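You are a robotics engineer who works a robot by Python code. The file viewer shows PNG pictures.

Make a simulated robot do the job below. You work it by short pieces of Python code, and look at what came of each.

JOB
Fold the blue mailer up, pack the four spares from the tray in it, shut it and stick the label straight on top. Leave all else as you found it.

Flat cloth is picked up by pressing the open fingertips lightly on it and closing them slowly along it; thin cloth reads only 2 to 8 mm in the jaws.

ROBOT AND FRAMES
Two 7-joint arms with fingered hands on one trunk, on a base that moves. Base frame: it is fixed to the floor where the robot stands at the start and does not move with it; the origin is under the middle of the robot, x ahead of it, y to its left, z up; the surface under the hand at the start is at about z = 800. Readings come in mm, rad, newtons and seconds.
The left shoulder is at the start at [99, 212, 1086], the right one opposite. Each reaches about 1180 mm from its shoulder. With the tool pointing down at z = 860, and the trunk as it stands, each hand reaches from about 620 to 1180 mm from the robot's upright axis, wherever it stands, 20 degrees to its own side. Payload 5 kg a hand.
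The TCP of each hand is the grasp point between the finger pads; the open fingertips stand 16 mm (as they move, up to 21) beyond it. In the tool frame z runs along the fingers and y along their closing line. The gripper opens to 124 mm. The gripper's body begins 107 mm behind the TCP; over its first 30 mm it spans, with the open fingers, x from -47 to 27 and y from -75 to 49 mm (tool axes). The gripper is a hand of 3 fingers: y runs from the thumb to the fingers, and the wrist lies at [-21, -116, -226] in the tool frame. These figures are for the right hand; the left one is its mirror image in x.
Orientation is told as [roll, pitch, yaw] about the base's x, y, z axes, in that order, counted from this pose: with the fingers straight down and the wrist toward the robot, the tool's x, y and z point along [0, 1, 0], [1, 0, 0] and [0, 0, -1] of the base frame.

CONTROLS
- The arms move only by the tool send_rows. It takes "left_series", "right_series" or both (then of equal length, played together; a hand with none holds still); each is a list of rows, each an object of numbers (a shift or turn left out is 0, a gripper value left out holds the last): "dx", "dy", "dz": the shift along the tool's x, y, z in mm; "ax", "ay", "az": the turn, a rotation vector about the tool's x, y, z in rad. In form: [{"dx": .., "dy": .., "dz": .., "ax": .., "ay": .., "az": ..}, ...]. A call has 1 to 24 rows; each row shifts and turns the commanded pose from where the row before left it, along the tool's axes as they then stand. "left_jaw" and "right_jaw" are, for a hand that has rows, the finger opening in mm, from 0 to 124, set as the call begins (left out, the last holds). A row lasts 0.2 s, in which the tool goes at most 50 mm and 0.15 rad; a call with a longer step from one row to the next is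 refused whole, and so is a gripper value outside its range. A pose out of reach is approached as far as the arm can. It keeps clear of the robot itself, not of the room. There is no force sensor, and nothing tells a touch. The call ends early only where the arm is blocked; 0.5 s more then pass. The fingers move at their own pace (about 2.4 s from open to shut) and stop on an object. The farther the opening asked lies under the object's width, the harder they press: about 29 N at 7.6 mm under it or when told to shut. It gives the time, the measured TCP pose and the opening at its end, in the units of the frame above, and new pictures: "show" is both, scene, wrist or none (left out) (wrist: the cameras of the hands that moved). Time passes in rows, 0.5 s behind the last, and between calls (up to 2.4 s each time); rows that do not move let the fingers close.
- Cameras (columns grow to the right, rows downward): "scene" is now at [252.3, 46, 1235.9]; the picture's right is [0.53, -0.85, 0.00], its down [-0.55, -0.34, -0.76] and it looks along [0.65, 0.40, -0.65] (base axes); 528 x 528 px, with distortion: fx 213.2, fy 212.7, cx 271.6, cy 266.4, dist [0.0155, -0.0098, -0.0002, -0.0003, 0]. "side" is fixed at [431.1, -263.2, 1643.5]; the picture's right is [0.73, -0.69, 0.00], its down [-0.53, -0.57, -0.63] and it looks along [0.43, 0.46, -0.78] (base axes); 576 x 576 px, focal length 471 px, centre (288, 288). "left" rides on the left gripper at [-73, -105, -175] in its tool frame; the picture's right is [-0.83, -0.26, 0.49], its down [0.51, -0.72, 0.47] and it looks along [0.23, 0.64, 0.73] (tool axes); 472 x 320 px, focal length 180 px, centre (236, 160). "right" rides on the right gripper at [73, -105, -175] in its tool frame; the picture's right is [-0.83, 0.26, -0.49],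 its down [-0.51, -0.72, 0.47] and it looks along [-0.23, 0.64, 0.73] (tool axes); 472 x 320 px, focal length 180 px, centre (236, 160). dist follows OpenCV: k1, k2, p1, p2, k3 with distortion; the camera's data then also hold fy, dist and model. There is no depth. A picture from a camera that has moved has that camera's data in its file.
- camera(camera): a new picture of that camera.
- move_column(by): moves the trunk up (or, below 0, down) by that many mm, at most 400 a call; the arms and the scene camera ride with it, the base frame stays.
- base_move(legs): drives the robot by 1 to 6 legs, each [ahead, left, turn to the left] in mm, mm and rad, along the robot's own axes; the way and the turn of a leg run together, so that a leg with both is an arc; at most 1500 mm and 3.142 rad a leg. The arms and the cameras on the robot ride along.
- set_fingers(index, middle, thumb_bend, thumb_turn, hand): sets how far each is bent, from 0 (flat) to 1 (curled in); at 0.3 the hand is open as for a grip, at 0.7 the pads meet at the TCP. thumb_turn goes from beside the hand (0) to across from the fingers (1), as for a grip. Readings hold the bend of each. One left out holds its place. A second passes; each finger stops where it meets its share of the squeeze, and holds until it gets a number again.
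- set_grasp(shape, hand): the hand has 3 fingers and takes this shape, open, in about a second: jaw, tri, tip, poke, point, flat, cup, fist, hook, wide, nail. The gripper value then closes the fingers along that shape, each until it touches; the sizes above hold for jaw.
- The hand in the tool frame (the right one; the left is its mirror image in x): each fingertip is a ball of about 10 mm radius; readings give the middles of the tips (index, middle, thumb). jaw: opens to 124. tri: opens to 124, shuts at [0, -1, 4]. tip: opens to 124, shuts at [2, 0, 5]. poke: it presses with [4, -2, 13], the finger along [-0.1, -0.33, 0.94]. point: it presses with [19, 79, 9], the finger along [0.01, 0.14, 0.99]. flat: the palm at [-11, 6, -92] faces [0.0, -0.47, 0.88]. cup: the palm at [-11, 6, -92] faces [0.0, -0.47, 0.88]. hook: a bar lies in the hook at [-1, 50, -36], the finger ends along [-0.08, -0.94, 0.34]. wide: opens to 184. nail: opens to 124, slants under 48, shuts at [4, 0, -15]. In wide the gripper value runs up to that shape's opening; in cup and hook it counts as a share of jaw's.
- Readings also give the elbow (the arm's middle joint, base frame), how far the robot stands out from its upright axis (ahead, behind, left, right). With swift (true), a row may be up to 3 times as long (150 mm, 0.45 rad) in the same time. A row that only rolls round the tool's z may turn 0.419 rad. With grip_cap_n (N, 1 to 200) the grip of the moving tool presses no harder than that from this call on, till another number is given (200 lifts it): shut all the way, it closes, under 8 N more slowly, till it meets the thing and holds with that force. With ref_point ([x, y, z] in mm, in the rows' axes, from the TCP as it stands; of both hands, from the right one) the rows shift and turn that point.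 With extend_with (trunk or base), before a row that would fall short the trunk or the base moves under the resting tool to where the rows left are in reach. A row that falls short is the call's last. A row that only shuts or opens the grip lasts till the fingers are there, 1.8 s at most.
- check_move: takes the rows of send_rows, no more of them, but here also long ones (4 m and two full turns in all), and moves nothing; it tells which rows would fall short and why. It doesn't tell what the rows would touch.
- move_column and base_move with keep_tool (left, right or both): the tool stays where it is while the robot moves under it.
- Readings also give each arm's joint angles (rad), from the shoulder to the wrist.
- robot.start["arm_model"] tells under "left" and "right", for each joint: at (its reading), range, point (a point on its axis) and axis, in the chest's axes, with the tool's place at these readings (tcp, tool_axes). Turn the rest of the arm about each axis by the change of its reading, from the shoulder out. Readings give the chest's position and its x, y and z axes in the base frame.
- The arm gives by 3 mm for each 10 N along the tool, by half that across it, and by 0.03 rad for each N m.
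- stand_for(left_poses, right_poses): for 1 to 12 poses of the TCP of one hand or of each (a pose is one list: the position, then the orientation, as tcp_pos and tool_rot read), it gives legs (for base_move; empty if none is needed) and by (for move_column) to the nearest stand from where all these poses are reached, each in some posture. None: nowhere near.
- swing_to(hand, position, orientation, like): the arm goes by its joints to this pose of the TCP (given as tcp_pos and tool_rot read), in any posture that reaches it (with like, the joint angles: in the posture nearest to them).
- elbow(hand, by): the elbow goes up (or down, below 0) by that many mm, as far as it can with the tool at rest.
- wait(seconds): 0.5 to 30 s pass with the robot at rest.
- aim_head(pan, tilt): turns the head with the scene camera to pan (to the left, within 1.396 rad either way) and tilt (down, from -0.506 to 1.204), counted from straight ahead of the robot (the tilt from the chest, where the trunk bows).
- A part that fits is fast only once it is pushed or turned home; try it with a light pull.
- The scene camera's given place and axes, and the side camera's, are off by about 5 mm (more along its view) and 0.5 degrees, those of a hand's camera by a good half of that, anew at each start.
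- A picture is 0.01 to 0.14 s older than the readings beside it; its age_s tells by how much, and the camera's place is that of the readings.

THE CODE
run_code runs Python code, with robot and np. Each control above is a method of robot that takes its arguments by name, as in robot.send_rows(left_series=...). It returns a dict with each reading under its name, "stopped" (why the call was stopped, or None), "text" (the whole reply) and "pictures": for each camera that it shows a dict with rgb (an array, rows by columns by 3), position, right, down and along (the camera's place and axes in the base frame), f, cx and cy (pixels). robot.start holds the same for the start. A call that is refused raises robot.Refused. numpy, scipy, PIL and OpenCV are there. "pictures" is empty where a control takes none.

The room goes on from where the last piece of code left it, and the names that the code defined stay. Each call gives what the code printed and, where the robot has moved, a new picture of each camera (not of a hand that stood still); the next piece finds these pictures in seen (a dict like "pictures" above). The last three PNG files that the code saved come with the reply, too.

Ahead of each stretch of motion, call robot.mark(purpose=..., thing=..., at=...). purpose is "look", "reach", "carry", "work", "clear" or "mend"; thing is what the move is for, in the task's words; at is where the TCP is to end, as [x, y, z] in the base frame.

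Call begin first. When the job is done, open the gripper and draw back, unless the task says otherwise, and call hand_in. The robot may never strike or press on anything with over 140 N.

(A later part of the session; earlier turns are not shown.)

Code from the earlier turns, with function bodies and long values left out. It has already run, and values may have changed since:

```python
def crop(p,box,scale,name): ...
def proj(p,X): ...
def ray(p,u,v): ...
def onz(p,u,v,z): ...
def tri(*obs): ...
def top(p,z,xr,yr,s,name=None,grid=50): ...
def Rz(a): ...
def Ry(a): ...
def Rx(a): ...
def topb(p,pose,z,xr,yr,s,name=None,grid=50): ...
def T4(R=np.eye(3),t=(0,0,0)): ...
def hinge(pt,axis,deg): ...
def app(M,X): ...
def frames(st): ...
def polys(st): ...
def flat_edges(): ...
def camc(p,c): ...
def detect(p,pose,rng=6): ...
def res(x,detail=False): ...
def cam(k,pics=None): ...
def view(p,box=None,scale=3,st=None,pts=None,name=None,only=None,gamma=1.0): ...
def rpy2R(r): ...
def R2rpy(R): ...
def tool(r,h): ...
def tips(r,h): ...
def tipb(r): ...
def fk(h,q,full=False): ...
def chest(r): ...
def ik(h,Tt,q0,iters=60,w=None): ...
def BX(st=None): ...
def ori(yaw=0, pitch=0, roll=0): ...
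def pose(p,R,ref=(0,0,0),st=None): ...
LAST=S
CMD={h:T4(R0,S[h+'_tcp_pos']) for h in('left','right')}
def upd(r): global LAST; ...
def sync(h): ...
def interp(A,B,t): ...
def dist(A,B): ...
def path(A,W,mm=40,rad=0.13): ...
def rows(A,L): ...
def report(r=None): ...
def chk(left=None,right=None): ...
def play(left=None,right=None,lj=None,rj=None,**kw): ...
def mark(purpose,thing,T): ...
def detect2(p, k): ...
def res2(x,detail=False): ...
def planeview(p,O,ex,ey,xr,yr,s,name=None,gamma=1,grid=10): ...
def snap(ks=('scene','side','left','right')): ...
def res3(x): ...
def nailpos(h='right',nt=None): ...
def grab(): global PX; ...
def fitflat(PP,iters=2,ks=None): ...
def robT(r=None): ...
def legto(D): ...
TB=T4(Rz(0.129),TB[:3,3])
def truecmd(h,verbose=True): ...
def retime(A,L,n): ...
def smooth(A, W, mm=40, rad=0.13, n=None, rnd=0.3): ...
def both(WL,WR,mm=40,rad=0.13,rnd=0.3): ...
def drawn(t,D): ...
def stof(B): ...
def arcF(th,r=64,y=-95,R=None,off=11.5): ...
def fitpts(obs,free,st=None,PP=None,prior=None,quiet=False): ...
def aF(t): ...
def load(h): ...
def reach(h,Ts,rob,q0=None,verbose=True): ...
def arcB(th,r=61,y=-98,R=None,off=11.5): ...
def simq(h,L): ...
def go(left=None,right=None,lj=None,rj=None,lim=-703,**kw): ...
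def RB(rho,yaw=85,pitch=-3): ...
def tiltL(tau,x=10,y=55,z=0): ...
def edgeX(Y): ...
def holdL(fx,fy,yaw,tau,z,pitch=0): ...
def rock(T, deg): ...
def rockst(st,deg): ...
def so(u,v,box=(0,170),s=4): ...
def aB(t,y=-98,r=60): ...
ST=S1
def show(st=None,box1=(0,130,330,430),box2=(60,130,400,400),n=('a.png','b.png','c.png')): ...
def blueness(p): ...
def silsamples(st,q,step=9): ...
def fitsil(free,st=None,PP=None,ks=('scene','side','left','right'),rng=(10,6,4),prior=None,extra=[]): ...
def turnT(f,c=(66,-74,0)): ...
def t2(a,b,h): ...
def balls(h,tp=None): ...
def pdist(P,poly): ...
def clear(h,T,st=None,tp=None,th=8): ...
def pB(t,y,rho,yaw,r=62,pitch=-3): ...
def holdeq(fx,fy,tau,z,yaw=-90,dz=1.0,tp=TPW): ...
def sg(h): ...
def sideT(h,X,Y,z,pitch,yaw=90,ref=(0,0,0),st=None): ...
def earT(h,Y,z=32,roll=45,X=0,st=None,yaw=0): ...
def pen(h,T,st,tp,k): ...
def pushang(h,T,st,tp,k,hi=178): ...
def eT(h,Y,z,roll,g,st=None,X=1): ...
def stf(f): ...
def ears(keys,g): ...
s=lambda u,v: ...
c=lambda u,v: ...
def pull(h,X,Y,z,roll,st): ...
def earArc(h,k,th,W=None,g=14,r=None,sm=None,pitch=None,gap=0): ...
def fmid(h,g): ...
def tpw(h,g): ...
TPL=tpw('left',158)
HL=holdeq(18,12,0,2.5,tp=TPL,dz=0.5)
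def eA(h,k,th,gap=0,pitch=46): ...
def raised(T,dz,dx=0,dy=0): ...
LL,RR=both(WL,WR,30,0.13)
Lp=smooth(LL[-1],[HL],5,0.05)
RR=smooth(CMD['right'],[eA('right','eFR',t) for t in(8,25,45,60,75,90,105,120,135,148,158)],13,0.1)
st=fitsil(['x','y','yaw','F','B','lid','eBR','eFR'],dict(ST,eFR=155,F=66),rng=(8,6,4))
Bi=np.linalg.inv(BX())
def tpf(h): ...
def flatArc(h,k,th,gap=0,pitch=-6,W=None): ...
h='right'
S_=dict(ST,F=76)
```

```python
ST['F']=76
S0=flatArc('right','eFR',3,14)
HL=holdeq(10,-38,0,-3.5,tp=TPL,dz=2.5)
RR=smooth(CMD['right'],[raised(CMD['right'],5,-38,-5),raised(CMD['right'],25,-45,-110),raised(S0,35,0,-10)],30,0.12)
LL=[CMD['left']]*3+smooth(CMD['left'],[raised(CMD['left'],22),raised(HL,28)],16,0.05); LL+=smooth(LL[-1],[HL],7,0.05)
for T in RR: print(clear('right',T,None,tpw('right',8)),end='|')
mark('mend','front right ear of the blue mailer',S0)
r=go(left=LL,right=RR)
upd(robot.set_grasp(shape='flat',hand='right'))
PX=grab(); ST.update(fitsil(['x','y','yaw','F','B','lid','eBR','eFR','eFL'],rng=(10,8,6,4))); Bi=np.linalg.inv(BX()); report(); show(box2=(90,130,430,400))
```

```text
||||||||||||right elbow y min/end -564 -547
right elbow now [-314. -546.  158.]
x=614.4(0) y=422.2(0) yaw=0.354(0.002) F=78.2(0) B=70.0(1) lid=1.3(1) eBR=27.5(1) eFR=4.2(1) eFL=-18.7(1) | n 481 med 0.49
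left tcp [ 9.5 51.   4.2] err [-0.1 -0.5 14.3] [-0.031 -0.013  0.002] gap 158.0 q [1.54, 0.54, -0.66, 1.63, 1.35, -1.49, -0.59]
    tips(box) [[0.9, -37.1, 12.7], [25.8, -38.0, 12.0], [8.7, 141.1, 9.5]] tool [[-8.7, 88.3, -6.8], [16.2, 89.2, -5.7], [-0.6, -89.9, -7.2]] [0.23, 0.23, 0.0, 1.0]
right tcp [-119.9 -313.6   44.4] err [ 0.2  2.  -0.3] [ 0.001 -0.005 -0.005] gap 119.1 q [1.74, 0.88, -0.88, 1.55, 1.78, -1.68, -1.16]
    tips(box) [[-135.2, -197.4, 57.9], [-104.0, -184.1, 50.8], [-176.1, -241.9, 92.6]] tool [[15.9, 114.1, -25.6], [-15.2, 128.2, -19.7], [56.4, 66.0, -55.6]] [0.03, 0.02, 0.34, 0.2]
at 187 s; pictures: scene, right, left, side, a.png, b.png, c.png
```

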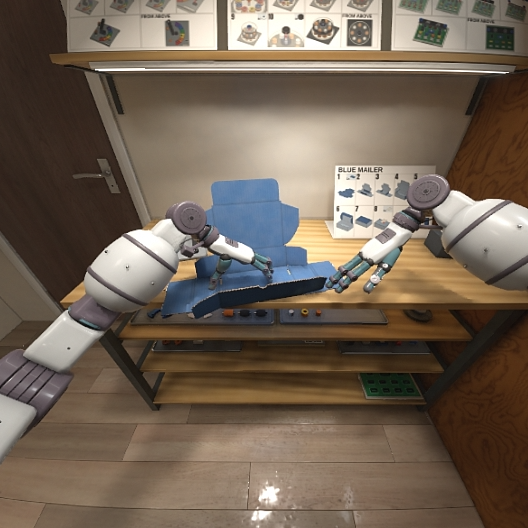

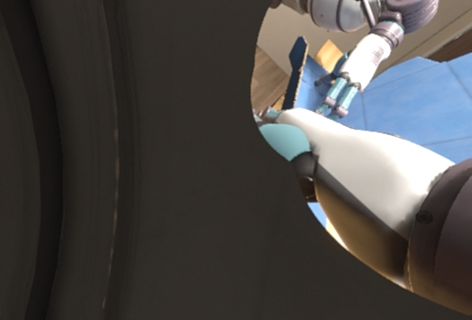

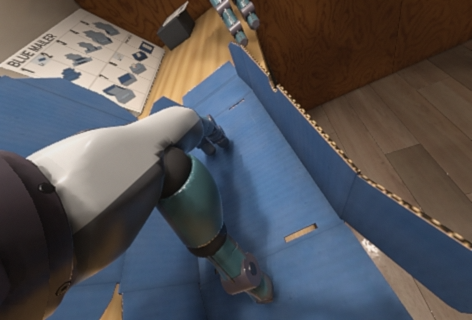

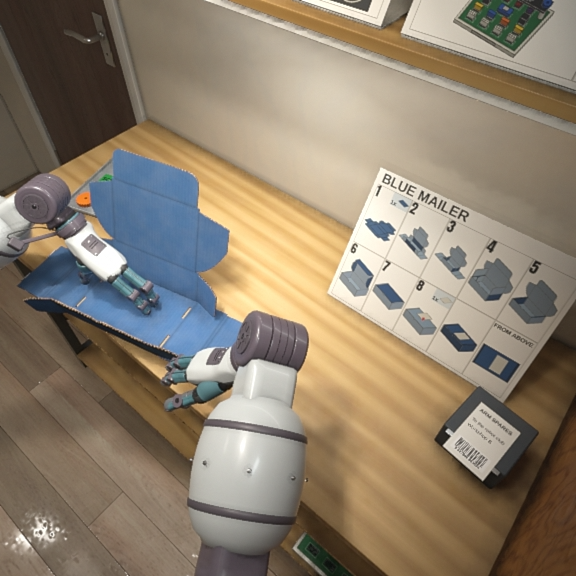

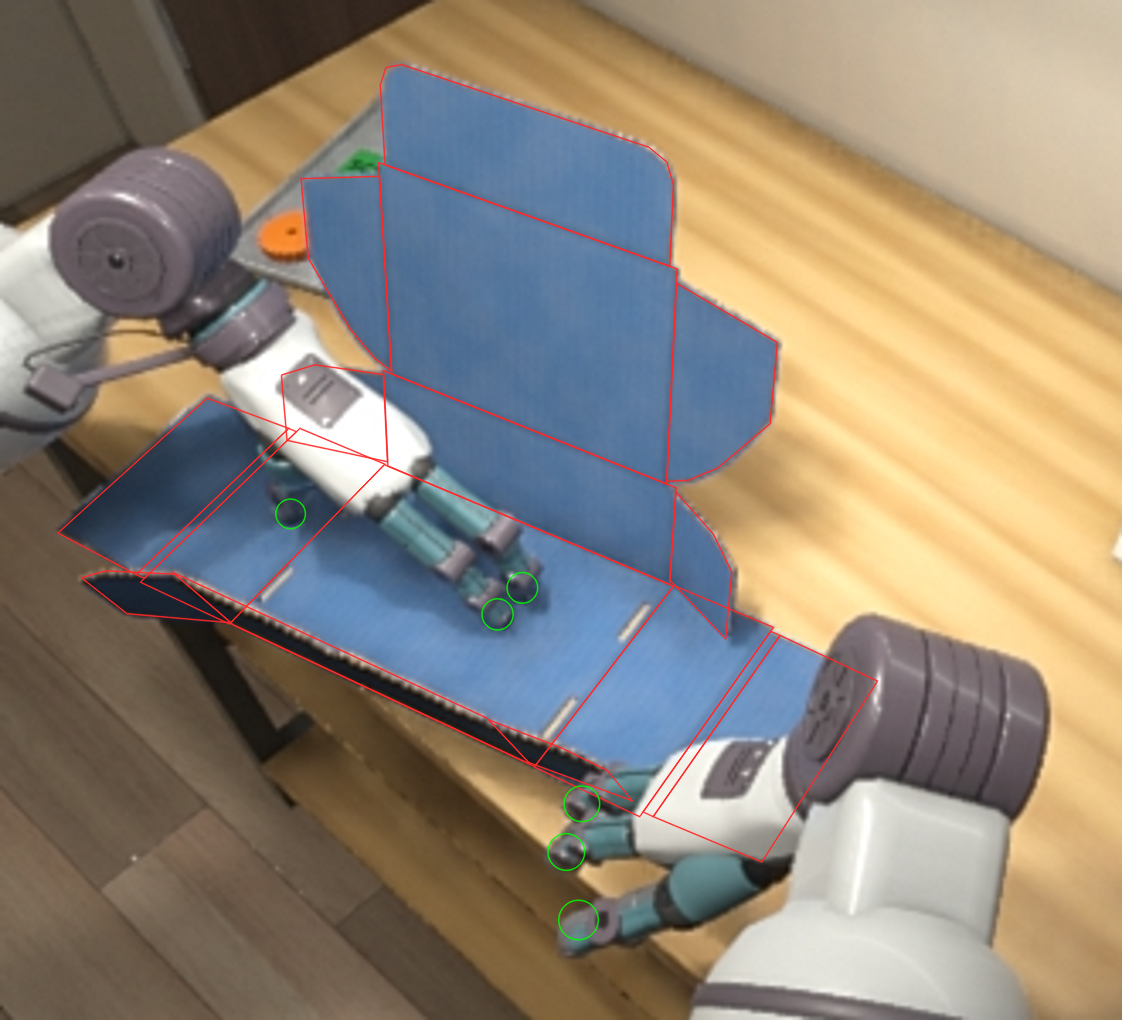

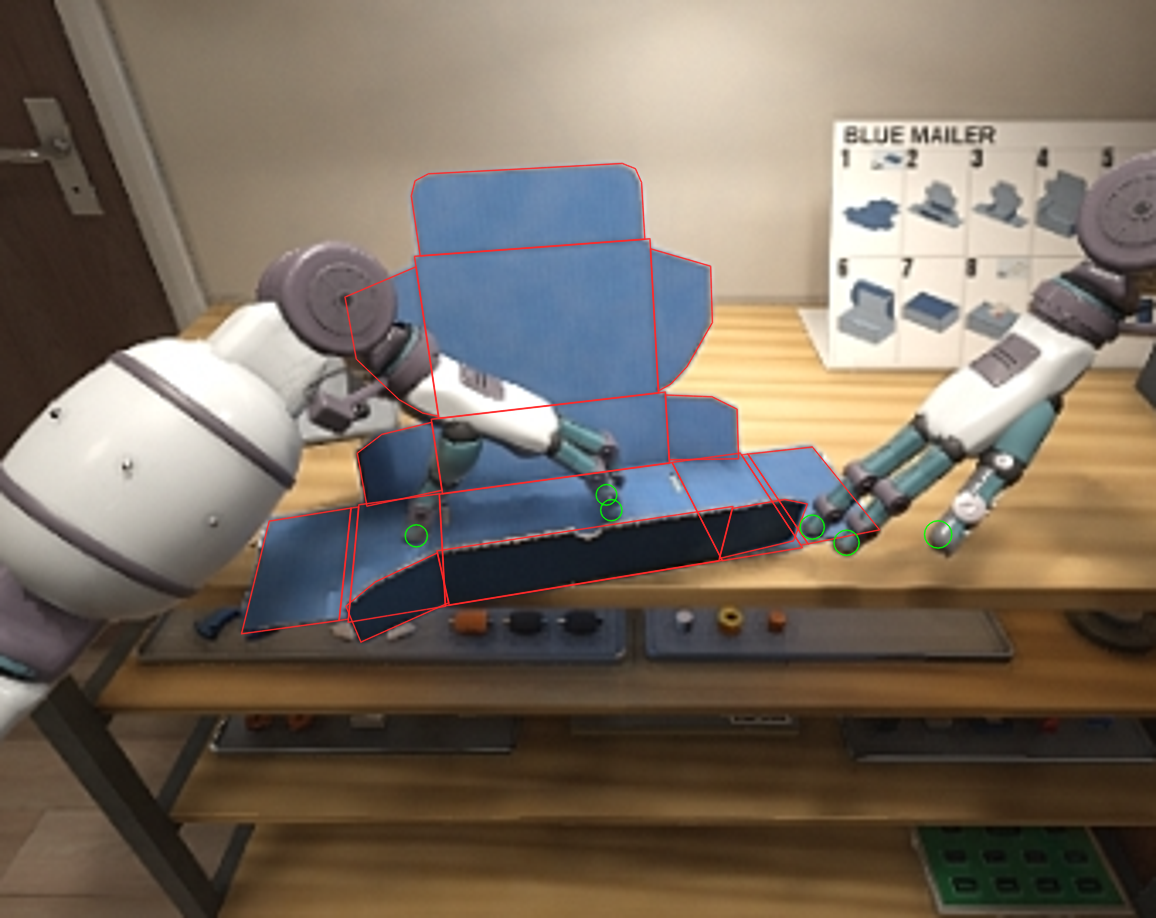

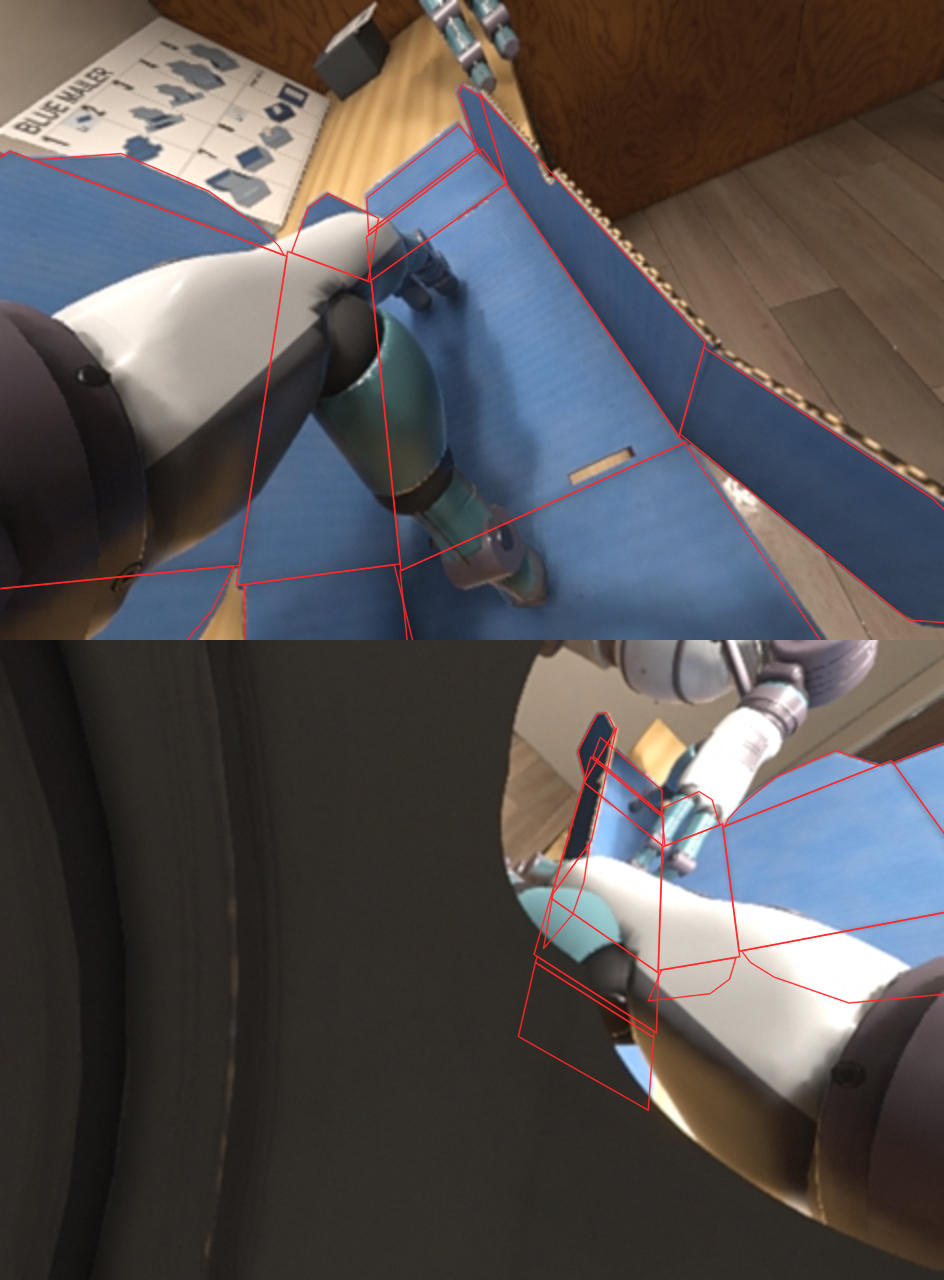

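```python
def flatArc(h,k,th,gap=0,pitch=-4,W=None,yaw=84):
    wall='F' if k[1]=='F' else 'B'; W=(ST[wall] if W is None else W)+np.interp(th,[0,30,90,150],[0,5,0,-7])
    r=np.interp(th,[0,40,90,150],[24,16,11,11]); sm=np.interp(th,[20,60,90,130],[54,48,48,60])
    Fm=frames(dict(ST,**{wall:W,k:th}))[k]; c=abs(np.cos(np.radians(th)))
    p=app(np.linalg.inv(BX())@Fm,((-1 if wall=='F' else 1)*(76.5+r),sg(h)*(116.6+sm),-(12+15*c+gap)))
    return sideT(h,p[0],abs(p[1]),max(p[2],20),pitch,yaw,ref=(0,129,-23))
RR=smooth(CMD['right'],[raised(flatArc('right','eFR',4,16),8),flatArc('right','eFR',4,4)]+[flatArc('right','eFR',t) for t in(15,30,45,58)],10,0.1)
mark('work','front right ear of the blue mailer',RR[-1])
r=go(right=RR)
PX=grab(); st=fitsil(['x','y','yaw','F','B','lid','eBR','eFR'],dict(ST,eFR=52,F=83),rng=(12,8,6,4)); report(); show(st,box2=(90,130,430,400))
```

```text
right elbow y min/end -561 -515
right elbow now [-283. -510.  136.]
x=615.4(0) y=422.6(0) yaw=0.356(0.001) F=77.3(0) B=70.9(1) lid=0.4(1) eBR=27.8(1) eFR=54.6(2) | n 537 med 0.51
left tcp [ 9.8 51.3  3.9] err [ 0.2 -0.3 14. ] [-0.029 -0.013  0.002] gap 157.9 q [1.54, 0.54, -0.66, 1.63, 1.35, -1.49, -0.59]
    tips(box) [[1.2, -36.9, 12.3], [25.1, -37.4, 12.9], [9.0, 141.3, 9.4]] tool [[-8.7, 88.3, -6.8], [15.2, 88.8, -7.1], [-0.6, -89.9, -7.2]] [0.23, 0.22, 0.0, 1.0]
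right tcp [ -63.2 -287.1    6.5] err [-0.8  1.6 -0.3] [-0.001 -0.003  0.001] gap 0.0 q [1.74, 0.77, -0.9, 1.42, 1.72, -1.6, -1.13]
    tips(box) [[-66.9, -170.4, 24.0], [-33.3, -158.5, 20.1], [-106.7, -209.2, 58.4]] tool [[15.7, 114.2, -25.7], [-16.4, 129.7, -22.8], [51.2, 69.1, -57.1]] [0.01, 0.01, 0.7, 0.0]
at 190 s; pictures: scene, right, side, a.png, b.png, c.png
```

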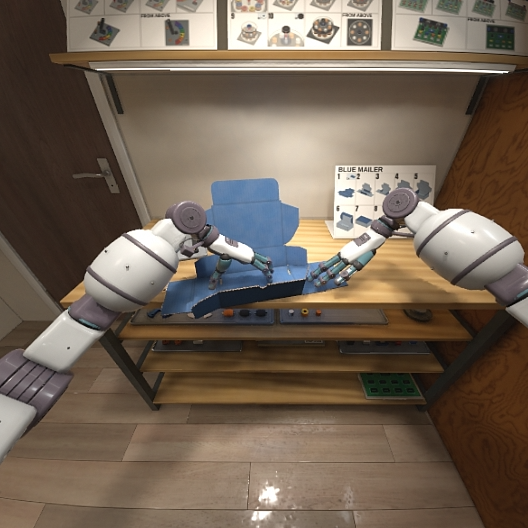

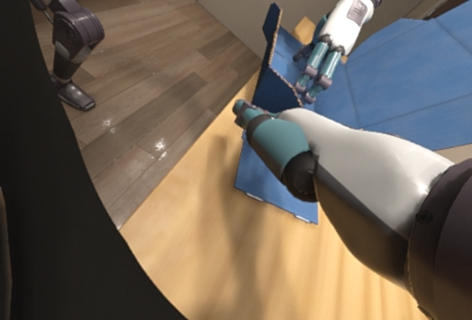

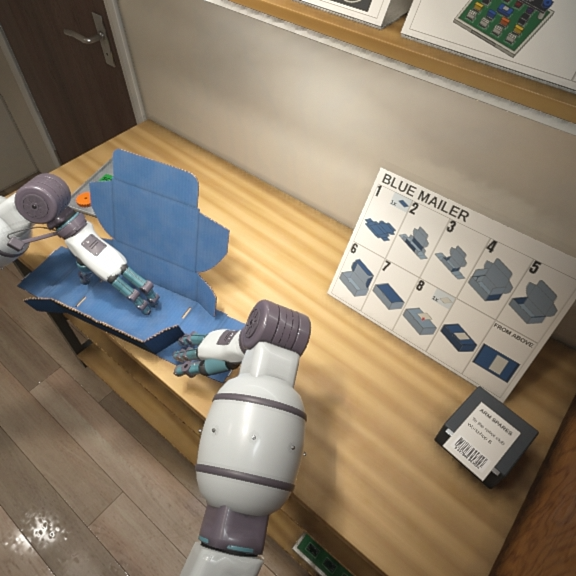

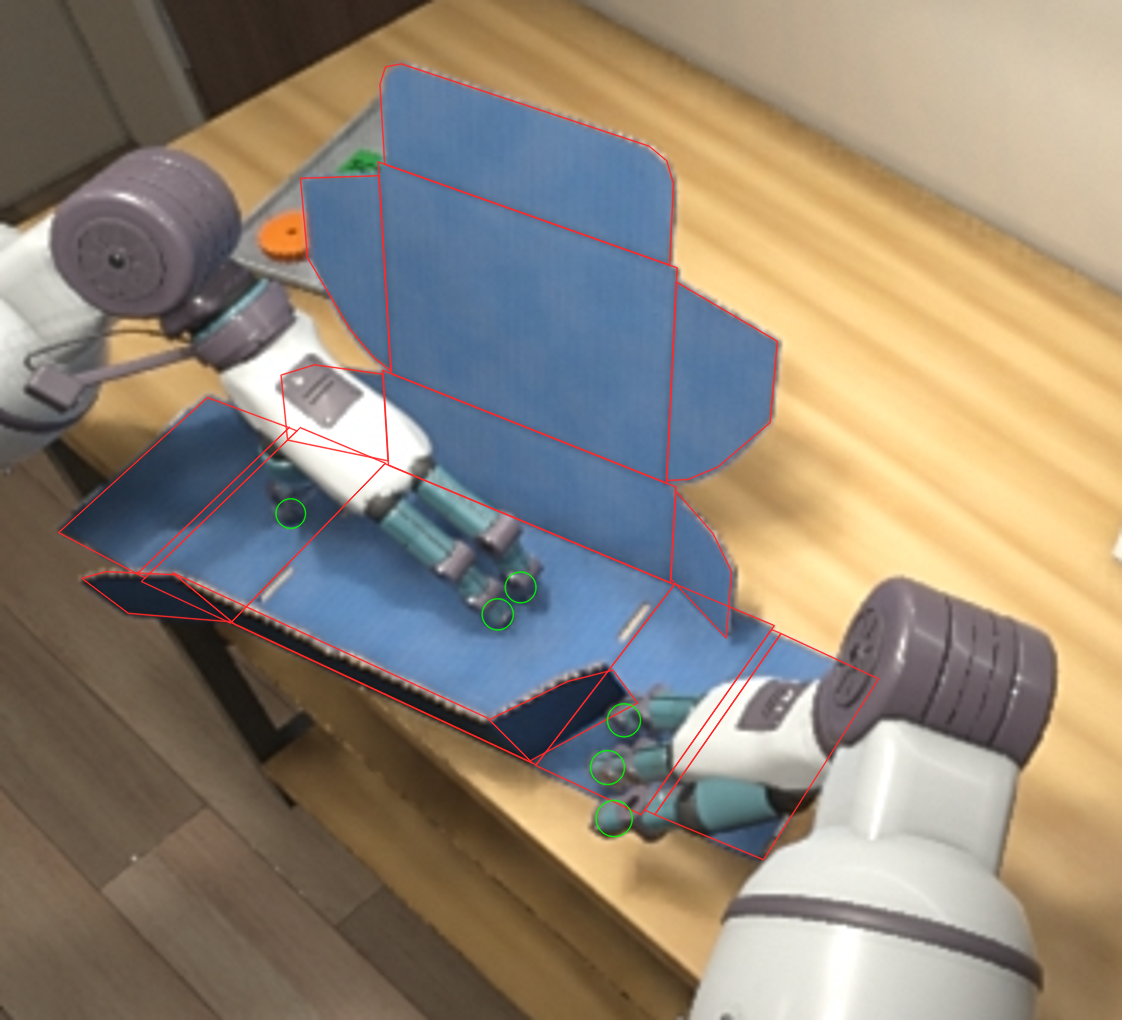

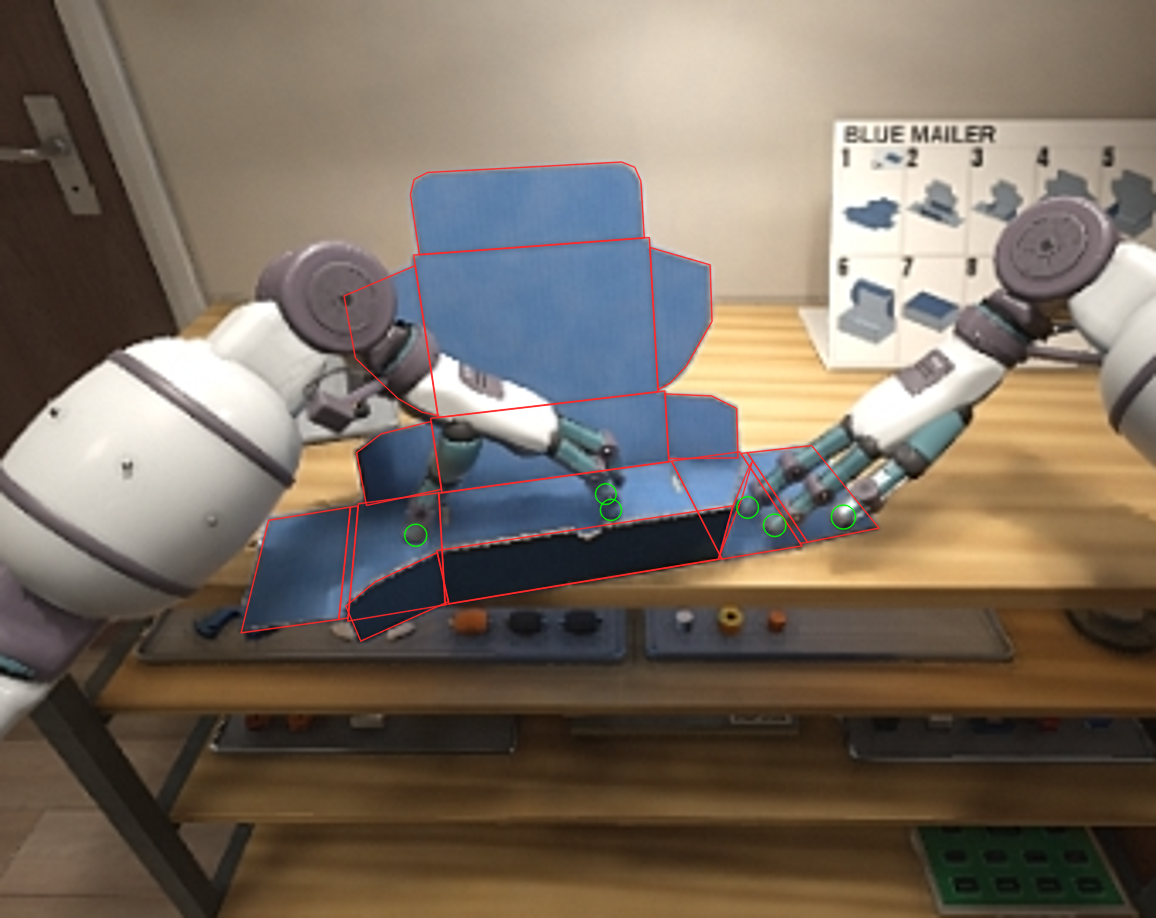

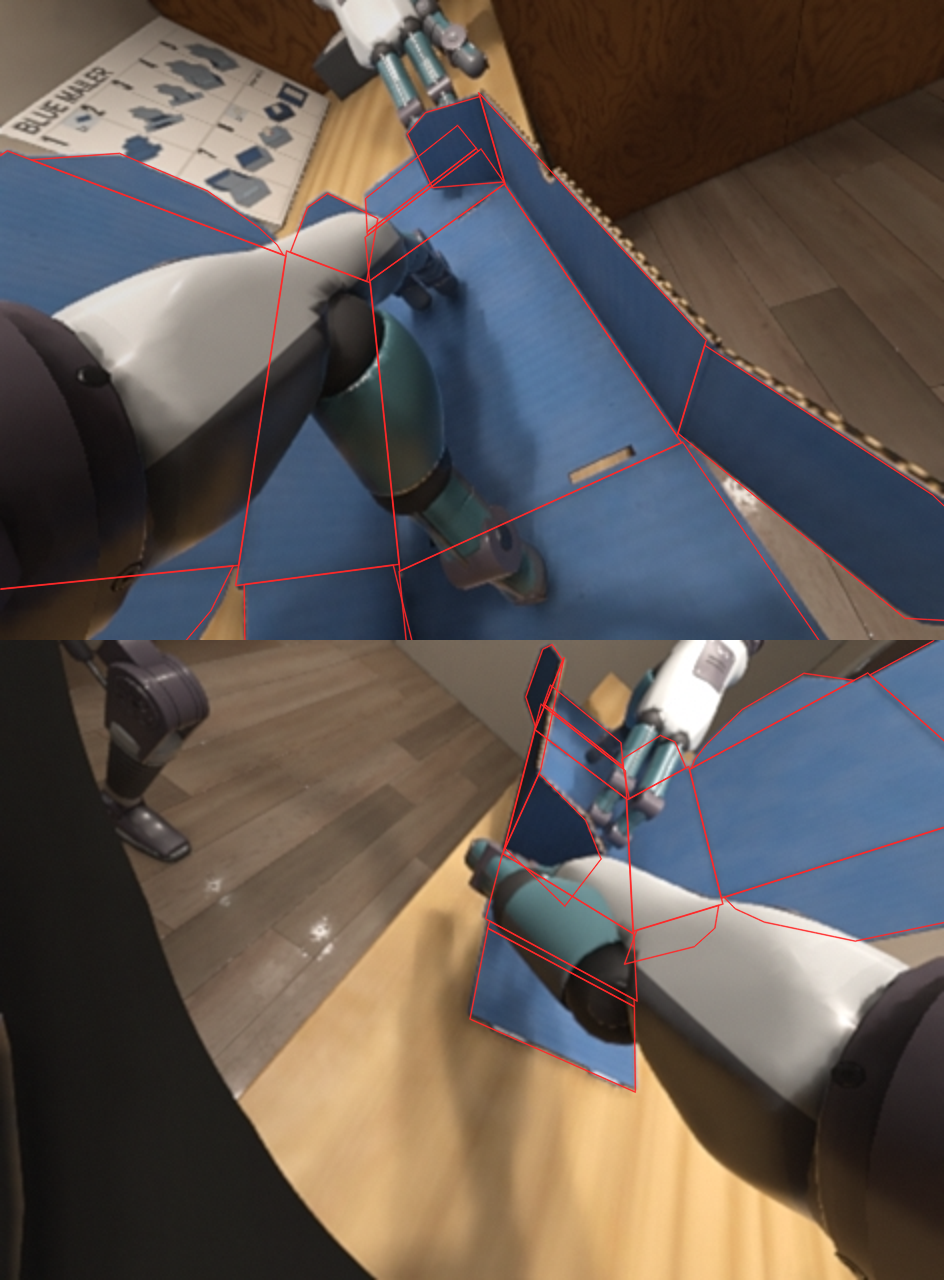

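```python
TF=np.array(LAST['right_fingertips']); print(TF)
def fT(h,X,Y,z,yaw=86,pitch=-4): return sideT(h,X,Y,z,pitch,yaw,ref=(-sg(h)*-16,130,-23))   # ref: middle fingertip
for X,Y,z,yaw,F in((-20,140,22,86,78),(-14,120,24,88,77),(-10,100,26,92,75),(-10,85,27,96,73),(-14,74,27,100,72),(-20,66,27,102,71),(-26,62,27,102,70)):
    T=fT('right',X,Y,z,yaw); s_=dict(ST,F=F); a=pushang('right',T,s_,TF,'eFR',min(178,int(300-1.3*Y)))
    print(Y,a,np.round(app(Bi@T,TF)).tolist(),clear('right',T,dict(s_,eFR=a[0]+2),TF,6),np.round(simq('right',smooth(CMD['right'],[T]))[-1][0],2))
for X,Y,z,yaw,B in((105,175,20,84,70),(90,168,20,84,73),(72,158,22,84,74),(55,140,25,84,72),(46,120,28,84,70),(42,100,30,84,68),(48,85,30,84,66),(56,75,30,84,65)):
    T=fT('right',X,Y,z,yaw); s_=dict(ST,B=B,eFR=84); a=pushang('right',T,s_,TF,'eBR',min(178,int(300-1.3*Y)))
    print(Y,a,np.round(app(Bi@T,TF)).tolist(),clear('right',T,dict(s_,eBR=a[0]+2),TF,6),np.round(simq('right',smooth(CMD['right'],[T]))[-1][0],2))
```

```text
[[ 15.7 114.2 -25.7]
 [-16.4 129.7 -22.8]
 [ 51.2  69.1 -57.1]]
140 (78, 'midT') [[-53.0, -153.0, 26.0], [-20.0, -140.0, 22.0], [-91.0, -194.0, 60.0]] eFR:midT+1 [ 1.77  0.72 -0.93  1.37  1.72 -1.61 -1.15]
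120 (96, 'midT') [[-46.0, -134.0, 28.0], [-14.0, -120.0, 24.0], [-83.0, -176.0, 62.0]] eFR:midT+1 [ 1.79  0.69 -0.95  1.35  1.72 -1.61 -1.17]
100 (112, 'midT') [[-41.0, -117.0, 30.0], [-10.0, -100.0, 26.0], [-75.0, -161.0, 64.0]] eFR:idxT+5,midT+2 [ 1.81  0.64 -0.97  1.3   1.72 -1.64 -1.22]
85 (120, 'midT') [[-40.0, -104.0, 31.0], [-10.0, -85.0, 27.0], [-71.0, -150.0, 65.0]] eFR:idxD+6,idxT+1,midT+1 [ 1.84  0.6  -0.99  1.26  1.73 -1.67 -1.28]
74 (132, 'idxT') [[-43.0, -95.0, 31.0], [-14.0, -74.0, 27.0], [-70.0, -143.0, 65.0]] eFR:idxT+2 [ 1.86  0.56 -1.01  1.23  1.74 -1.7  -1.33]
66 (142, 'idxT') [[-48.0, -88.0, 31.0], [-20.0, -66.0, 27.0], [-74.0, -137.0, 65.0]] eFR:idxT+1 [ 1.86  0.55 -1.01  1.23  1.74 -1.71 -1.35]
62 (150, 'idxT') [[-54.0, -84.0, 31.0], [-26.0, -62.0, 27.0], [-80.0, -133.0, 65.0]] eFR:idxT+1 [ 1.85  0.56 -1.01  1.26  1.74 -1.7  -1.33]
175 (20, 'idxD') [[72.0, -187.0, 24.0], [105.0, -175.0, 20.0], [32.0, -226.0, 58.0]] eBR:idxD+1,idxT+4 [ 1.95  0.47 -1.01  0.78  1.67 -1.64 -1.42]
168 (31, 'idxD') [[57.0, -180.0, 24.0], [90.0, -168.0, 20.0], [17.0, -219.0, 58.0]] eBR:idxD+1,idxT+2 [ 1.92  0.51 -1.    0.89  1.68 -1.63 -1.36]
158 (48, 'idxT') [[39.0, -170.0, 26.0], [72.0, -158.0, 22.0], [-1.0, -209.0, 60.0]] eBR:idxD+3,idxT+2 [ 1.89  0.55 -0.98  1.    1.68 -1.63 -1.3 ]
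140 (68, 'idxT') [[22.0, -152.0, 29.0], [55.0, -140.0, 25.0], [-18.0, -191.0, 63.0]] eBR:idxD+3,idxT+1,midT+2 [ 1.86  0.59 -0.97  1.11  1.69 -1.61 -1.23]
120 (102, 'midT') [[13.0, -132.0, 32.0], [46.0, -120.0, 28.0], [-27.0, -171.0, 66.0]] eBR:midT+1 [ 1.85  0.6  -0.97  1.18  1.69 -1.6  -1.17]
100 (124, 'midT') [[9.0, -112.0, 34.0], [42.0, -100.0, 30.0], [-31.0, -151.0, 68.0]] eBR:midT+0 [ 1.84  0.59 -0.97  1.23  1.68 -1.58 -1.13]
85 (142, 'midT') [[15.0, -97.0, 34.0], [48.0, -85.0, 30.0], [-25.0, -136.0, 68.0]] eFR:thT+1 eBR:midT+0 [ 1.85  0.57 -0.98  1.22  1.67 -1.58 -1.12]
75 (156, 'midT') [[23.0, -87.0, 34.0], [56.0, -75.0, 30.0], [-17.0, -126.0, 68.0]] eFR:thD+2,thT-10 eBR:midT+1 [ 1.86  0.55 -0.99  1.2   1.67 -1.57 -1.12]
at 190 s; pictures: none, as the robot has not moved
```

```python
def fP(h,keys): return [fT(h,*k) for k in keys]
RR=smooth(CMD['right'],fP('right',[(-20,140,22,86),(-14,120,24,88),(-10,100,26,92),(-10,85,27,96),(-14,74,27,99),(-21,66,27,100),(-28,61,27,100)]),12,0.1)
mark('work','front right ear of the blue mailer',RR[-1])
r=go(right=RR+[RR[-1]]*6)
PX=grab(); st=fitsil(['x','y','yaw','F','eFR'],dict(ST,eFR=148,F=72),rng=(8,6,4)); report(); view(cam('left',PX),None,2,st=st,name='d.png',pts=tipb(LAST))
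if abs(st['yaw']-ST['yaw'])<0.03:
    RR=smooth(CMD['right'],fP('right',[(-14,76,28,97),(-10,105,28,92),(-5,160,28,86),(30,215,28,84),(105,215,26,84),(118,190,22,84),(112,172,20,84)]),26,0.1)
    mark('reach','rear right ear of the blue mailer',RR[-1])
    r=go(right=RR)
    PX=grab(); ST.update(fitsil(['x','y','yaw','F','B','lid','eBR','eFR'],dict(ST,eFR=82),rng=(12,8,6,4))); Bi=np.linalg.inv(BX()); report(); show(box2=(90,130,430,400))
```

```text
right elbow y min/end -500 -444
right elbow now [-220. -428.  141.]
x=614.9(0) y=422.6(0) yaw=0.355(0.001) F=69.0(0) eFR=172.6(2) | n 473 med 0.54
left tcp [ 9.6 50.9  4. ] err [-0.  -0.6 14.1] [-0.031 -0.013  0.002] gap 158.0 q [1.54, 0.54, -0.66, 1.63, 1.35, -1.49, -0.59]
    tips(box) [[0.9, -37.2, 12.5], [24.8, -37.7, 13.2], [8.8, 140.9, 9.3]] tool [[-8.7, 88.3, -6.8], [15.2, 88.8, -7.1], [-0.6, -89.9, -7.2]] [0.23, 0.23, 0.0, 1.0]
right tcp [ -21.3 -193.2   13.6] err [-0.4 -0.1  0.5] [ 0.001  0.001 -0.007] gap 0.0 q [1.81, 0.57, -0.96, 1.3, 1.71, -1.7, -1.28]
    tips(box) [[-56.3, -75.4, 37.4], [-29.5, -59.9, 28.3], [-83.9, -129.9, 65.9]] tool [[14.8, 120.1, -32.1], [-14.2, 131.5, -23.8], [51.2, 69.1, -57.1]] [0.0, 0.0, 0.7, 0.0]
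right elbow y min/end -483 -376
right elbow now [-177. -371.  197.]
x=615.6(0) y=422.4(0) yaw=0.355(0.001) F=68.4(0) B=71.1(1) lid=0.3(1) eBR=28.0(1) eFR=86.5(4) | n 491 med 0.51
left tcp [ 8.4 50.9  4.2] err [-0.  -0.9 14.3] [-0.031 -0.013  0.002] gap 157.6 q [1.54, 0.54, -0.66, 1.62, 1.35, -1.49, -0.6]
    tips(box) [[-0.3, -37.3, 12.7], [25.1, -37.2, 12.3], [7.7, 140.9, 9.5]] tool [[-8.7, 88.3, -6.8], [16.7, 88.2, -6.0], [-0.6, -89.9, -7.2]] [0.23, 0.23, 0.0, 1.0]
right tcp [  81.4 -301.7    6.1] err [ 0.5 -1.  -0. ] [ 0.001 -0.004 -0.001] gap 119.1 q [1.95, 0.44, -0.98, 0.73, 1.63, -1.65, -1.44]
    tips(box) [[76.6, -180.1, 29.2], [109.6, -171.1, 21.0], [38.0, -223.8, 58.2]] tool [[17.6, 118.5, -31.3], [-14.2, 131.5, -23.8], [51.2, 69.1, -57.1]] [0.01, 0.0, 0.7, 0.0]
at 197 s; pictures: scene, right, side, a.png, b.png, c.png
```

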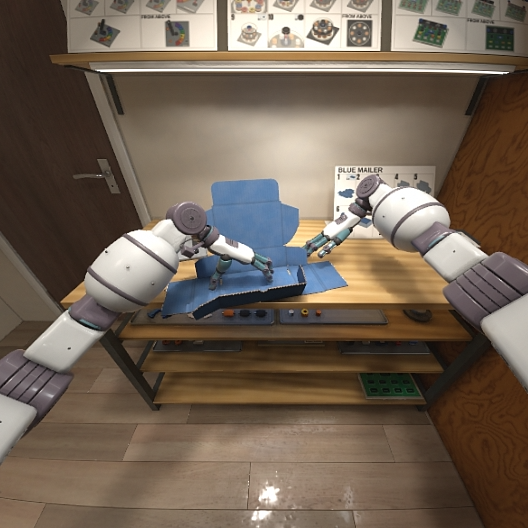

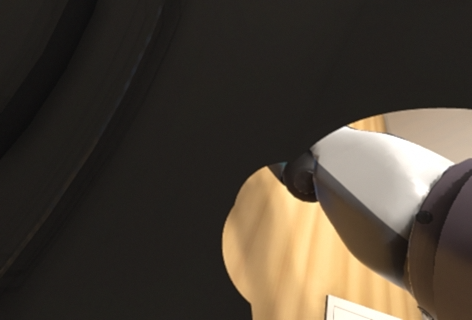

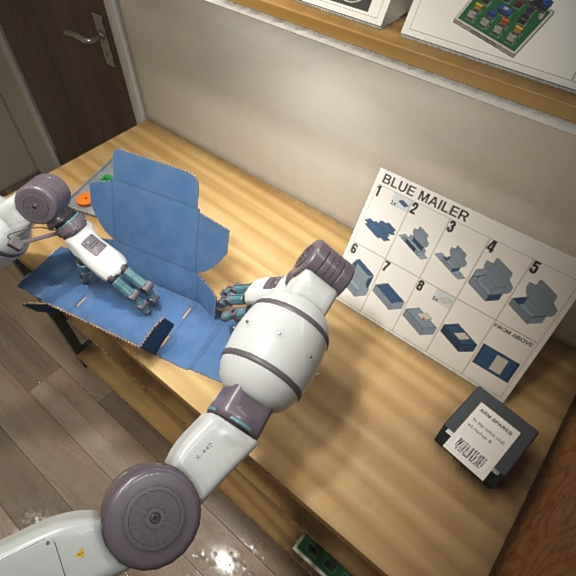

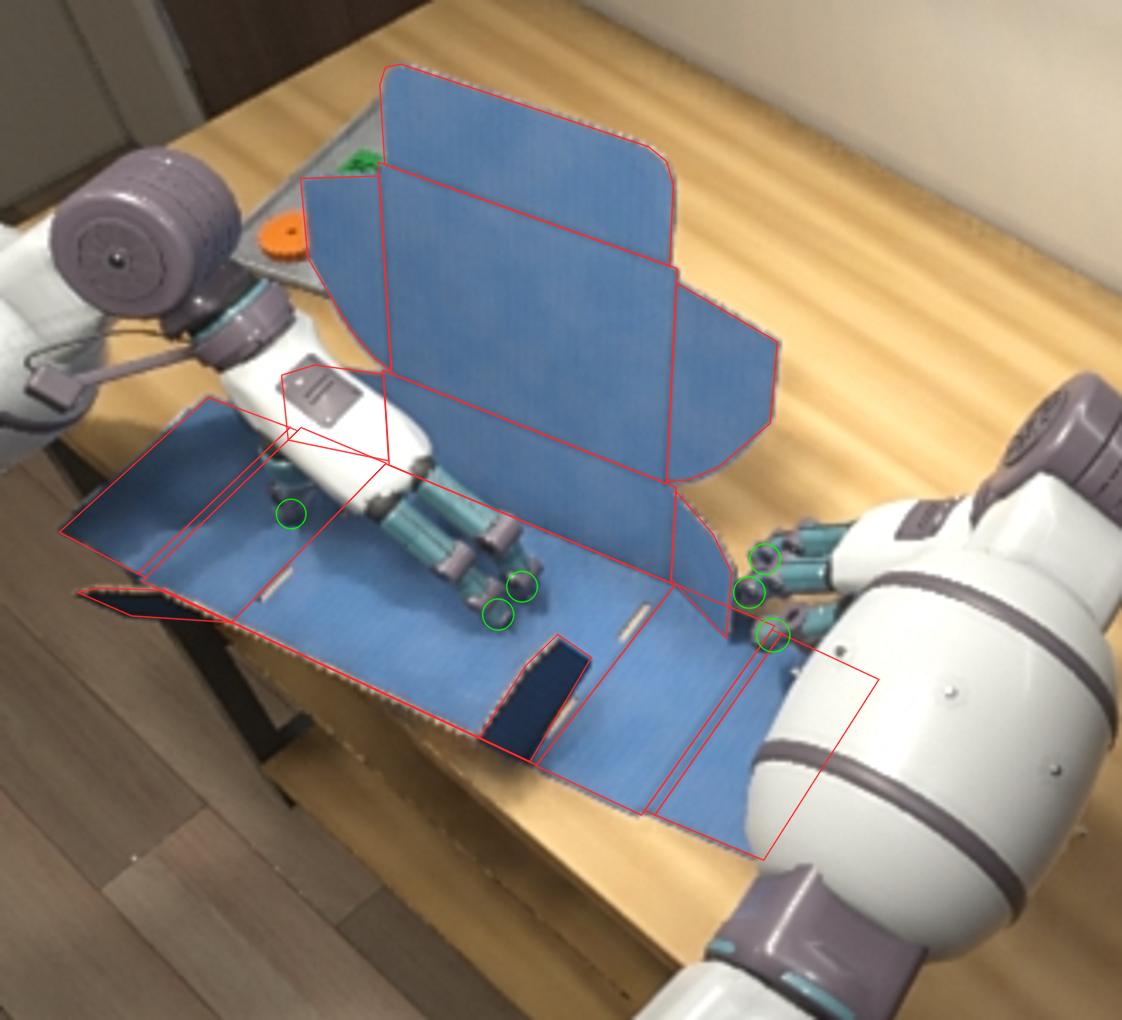

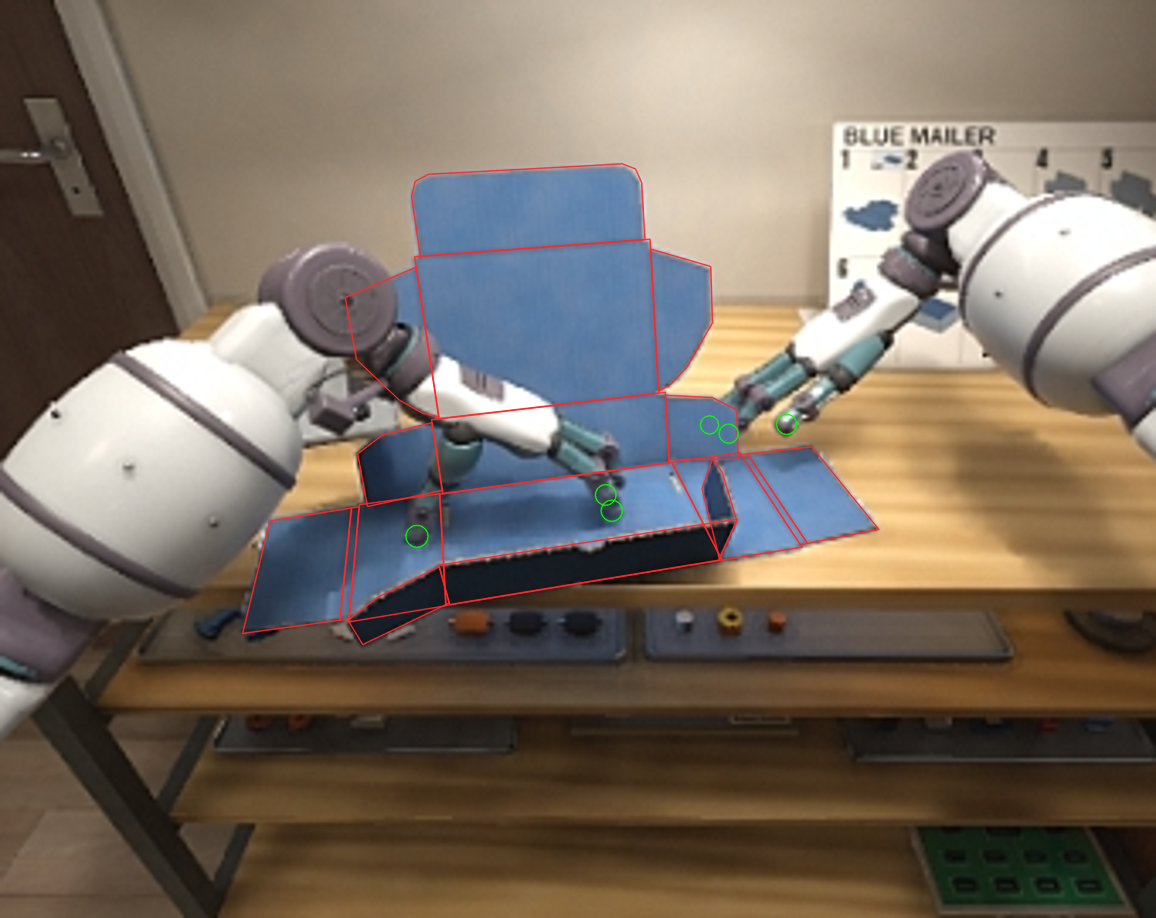

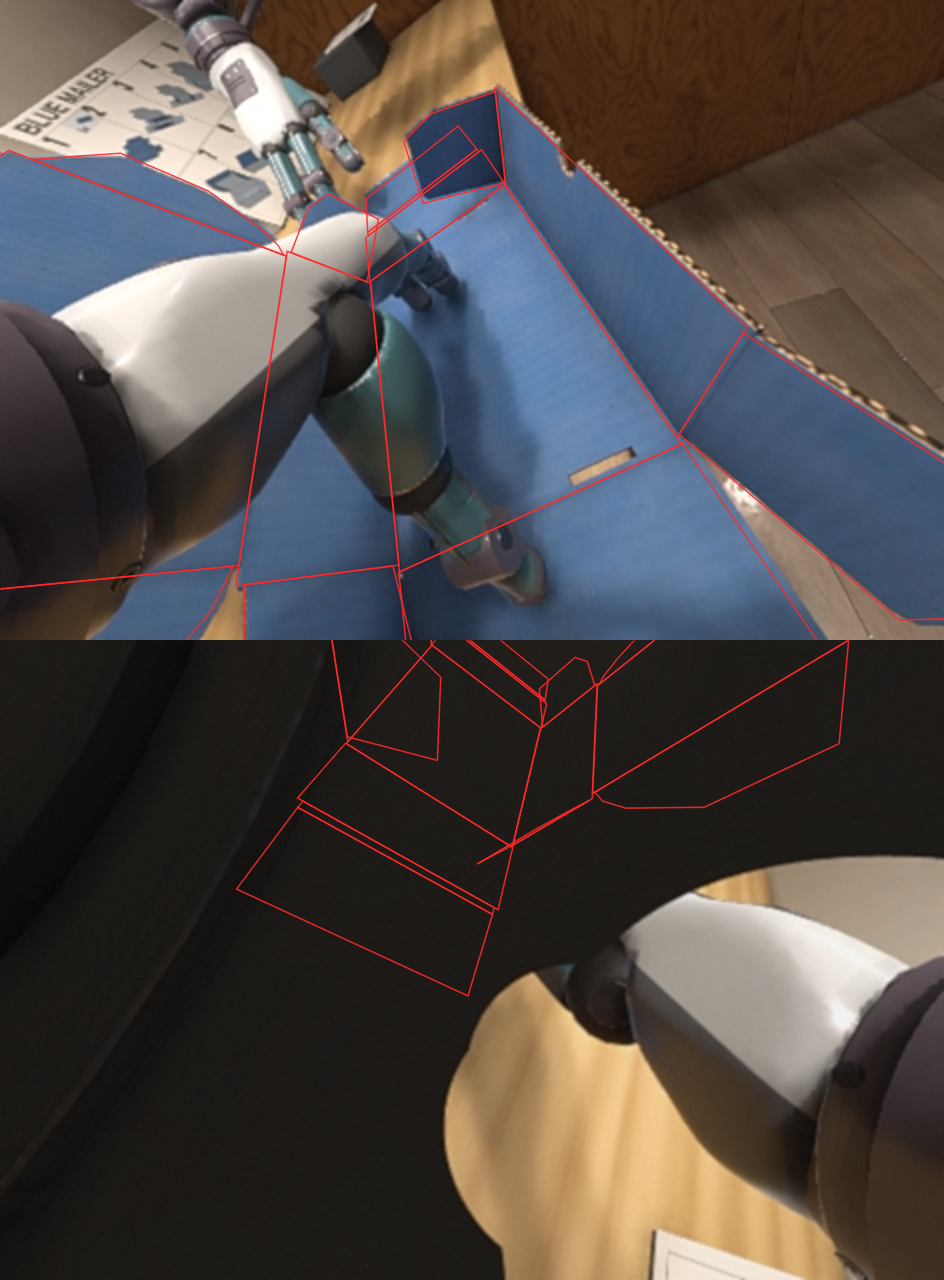

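```python
RR=smooth(CMD['right'],fP('right',[(90,168,20,84),(72,158,21,84),(55,140,23,84),(46,120,26,85),(43,100,28,88),(48,85,28,91),(55,75,28,92)]),12,0.1)
mark('work','rear right ear of the blue mailer',RR[-1])
r=go(right=RR+[RR[-1]]*6)
PX=grab(); st=fitsil(['x','y','yaw','F','B','lid'],dict(ST,eBR=150,B=66),rng=(8,6,4)); report()
if abs(st['yaw']-ST['yaw'])<0.03:
    RR=smooth(CMD['right'],fP('right',[(45,92,29,90),(40,125,30,87),(35,175,40,84)]),22,0.1)
    mark('clear','rear right ear of the blue mailer',RR[-1])
    r=go(right=RR)
    PX=grab(); ST.update(fitsil(['x','y','yaw','F','B','lid','eBR','eFR'],dict(ST,eBR=85,B=66),rng=(12,8,6,4))); Bi=np.linalg.inv(BX()); report(); show(box2=(90,130,430,400))
```

```text
right elbow y min/end -437 -398
right elbow now [-190. -385.  162.]
x=615.5(0) y=422.5(0) yaw=0.356(0.001) F=68.5(0) B=66.6(1) lid=1.2(1) | n 471 med 0.53
left tcp [ 8.5 50.7  4.2] err [ 0.  -1.1 14.3] [-0.031 -0.013  0.002] gap 157.6 q [1.54, 0.54, -0.66, 1.62, 1.35, -1.49, -0.59]
    tips(box) [[-0.2, -37.4, 12.7], [25.2, -37.3, 12.3], [7.7, 140.8, 9.5]] tool [[-8.7, 88.3, -6.8], [16.7, 88.2, -6.0], [-0.6, -89.9, -7.2]] [0.23, 0.23, 0.0, 1.0]
right tcp [  42.7 -206.3   11.6] err [-0.9  0.5 -2.5] [ 0.001 -0.004 -0.004] gap 119.1 q [1.88, 0.47, -0.97, 1.05, 1.66, -1.66, -1.3]
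    tips(box) [[22.1, -87.1, 33.3], [53.4, -72.8, 25.7], [-10.9, -135.1, 63.6]] tool [[16.8, 118.0, -30.0], [-14.9, 131.8, -23.2], [51.2, 69.1, -57.1]] [0.0, 0.0, 0.7, 0.0]
right elbow y min/end -460 -460
right elbow now [-233. -455.  161.]
x=615.1(0) y=422.6(0) yaw=0.355(0.001) F=68.7(0) B=66.9(1) lid=0.3(1) eBR=87.3(1) eFR=86.7(4) | n 532 med 0.68
left tcp [ 8.9 50.5  4.2] err [ 0.1 -1.  14.3] [-0.031 -0.013  0.002] gap 157.6 q [1.54, 0.54, -0.66, 1.63, 1.35, -1.49, -0.59]
    tips(box) [[0.1, -37.7, 12.7], [23.2, -38.4, 12.7], [8.1, 140.5, 9.5]] tool [[-8.7, 88.3, -6.8], [14.4, 89.0, -6.4], [-0.6, -89.9, -7.2]] [0.23, 0.23, 0.0, 1.0]
right tcp [   3.  -304.5   23.4] err [-2.8 -0.3 -2.7] [ 0.004 -0.004 -0.001] gap 119.1 q [1.84, 0.64, -0.92, 1.14, 1.68, -1.66, -1.25]
    tips(box) [[-1.2, -183.7, 45.6], [31.1, -177.1, 35.4], [-40.5, -226.8, 75.7]] tool [[16.8, 118.0, -30.0], [-14.6, 128.6, -20.3], [51.2, 69.1, -57.1]] [0.0, 0.0, 0.7, 0.0]
at 203 s; pictures: scene, right, side, a.png, b.png, c.png
```

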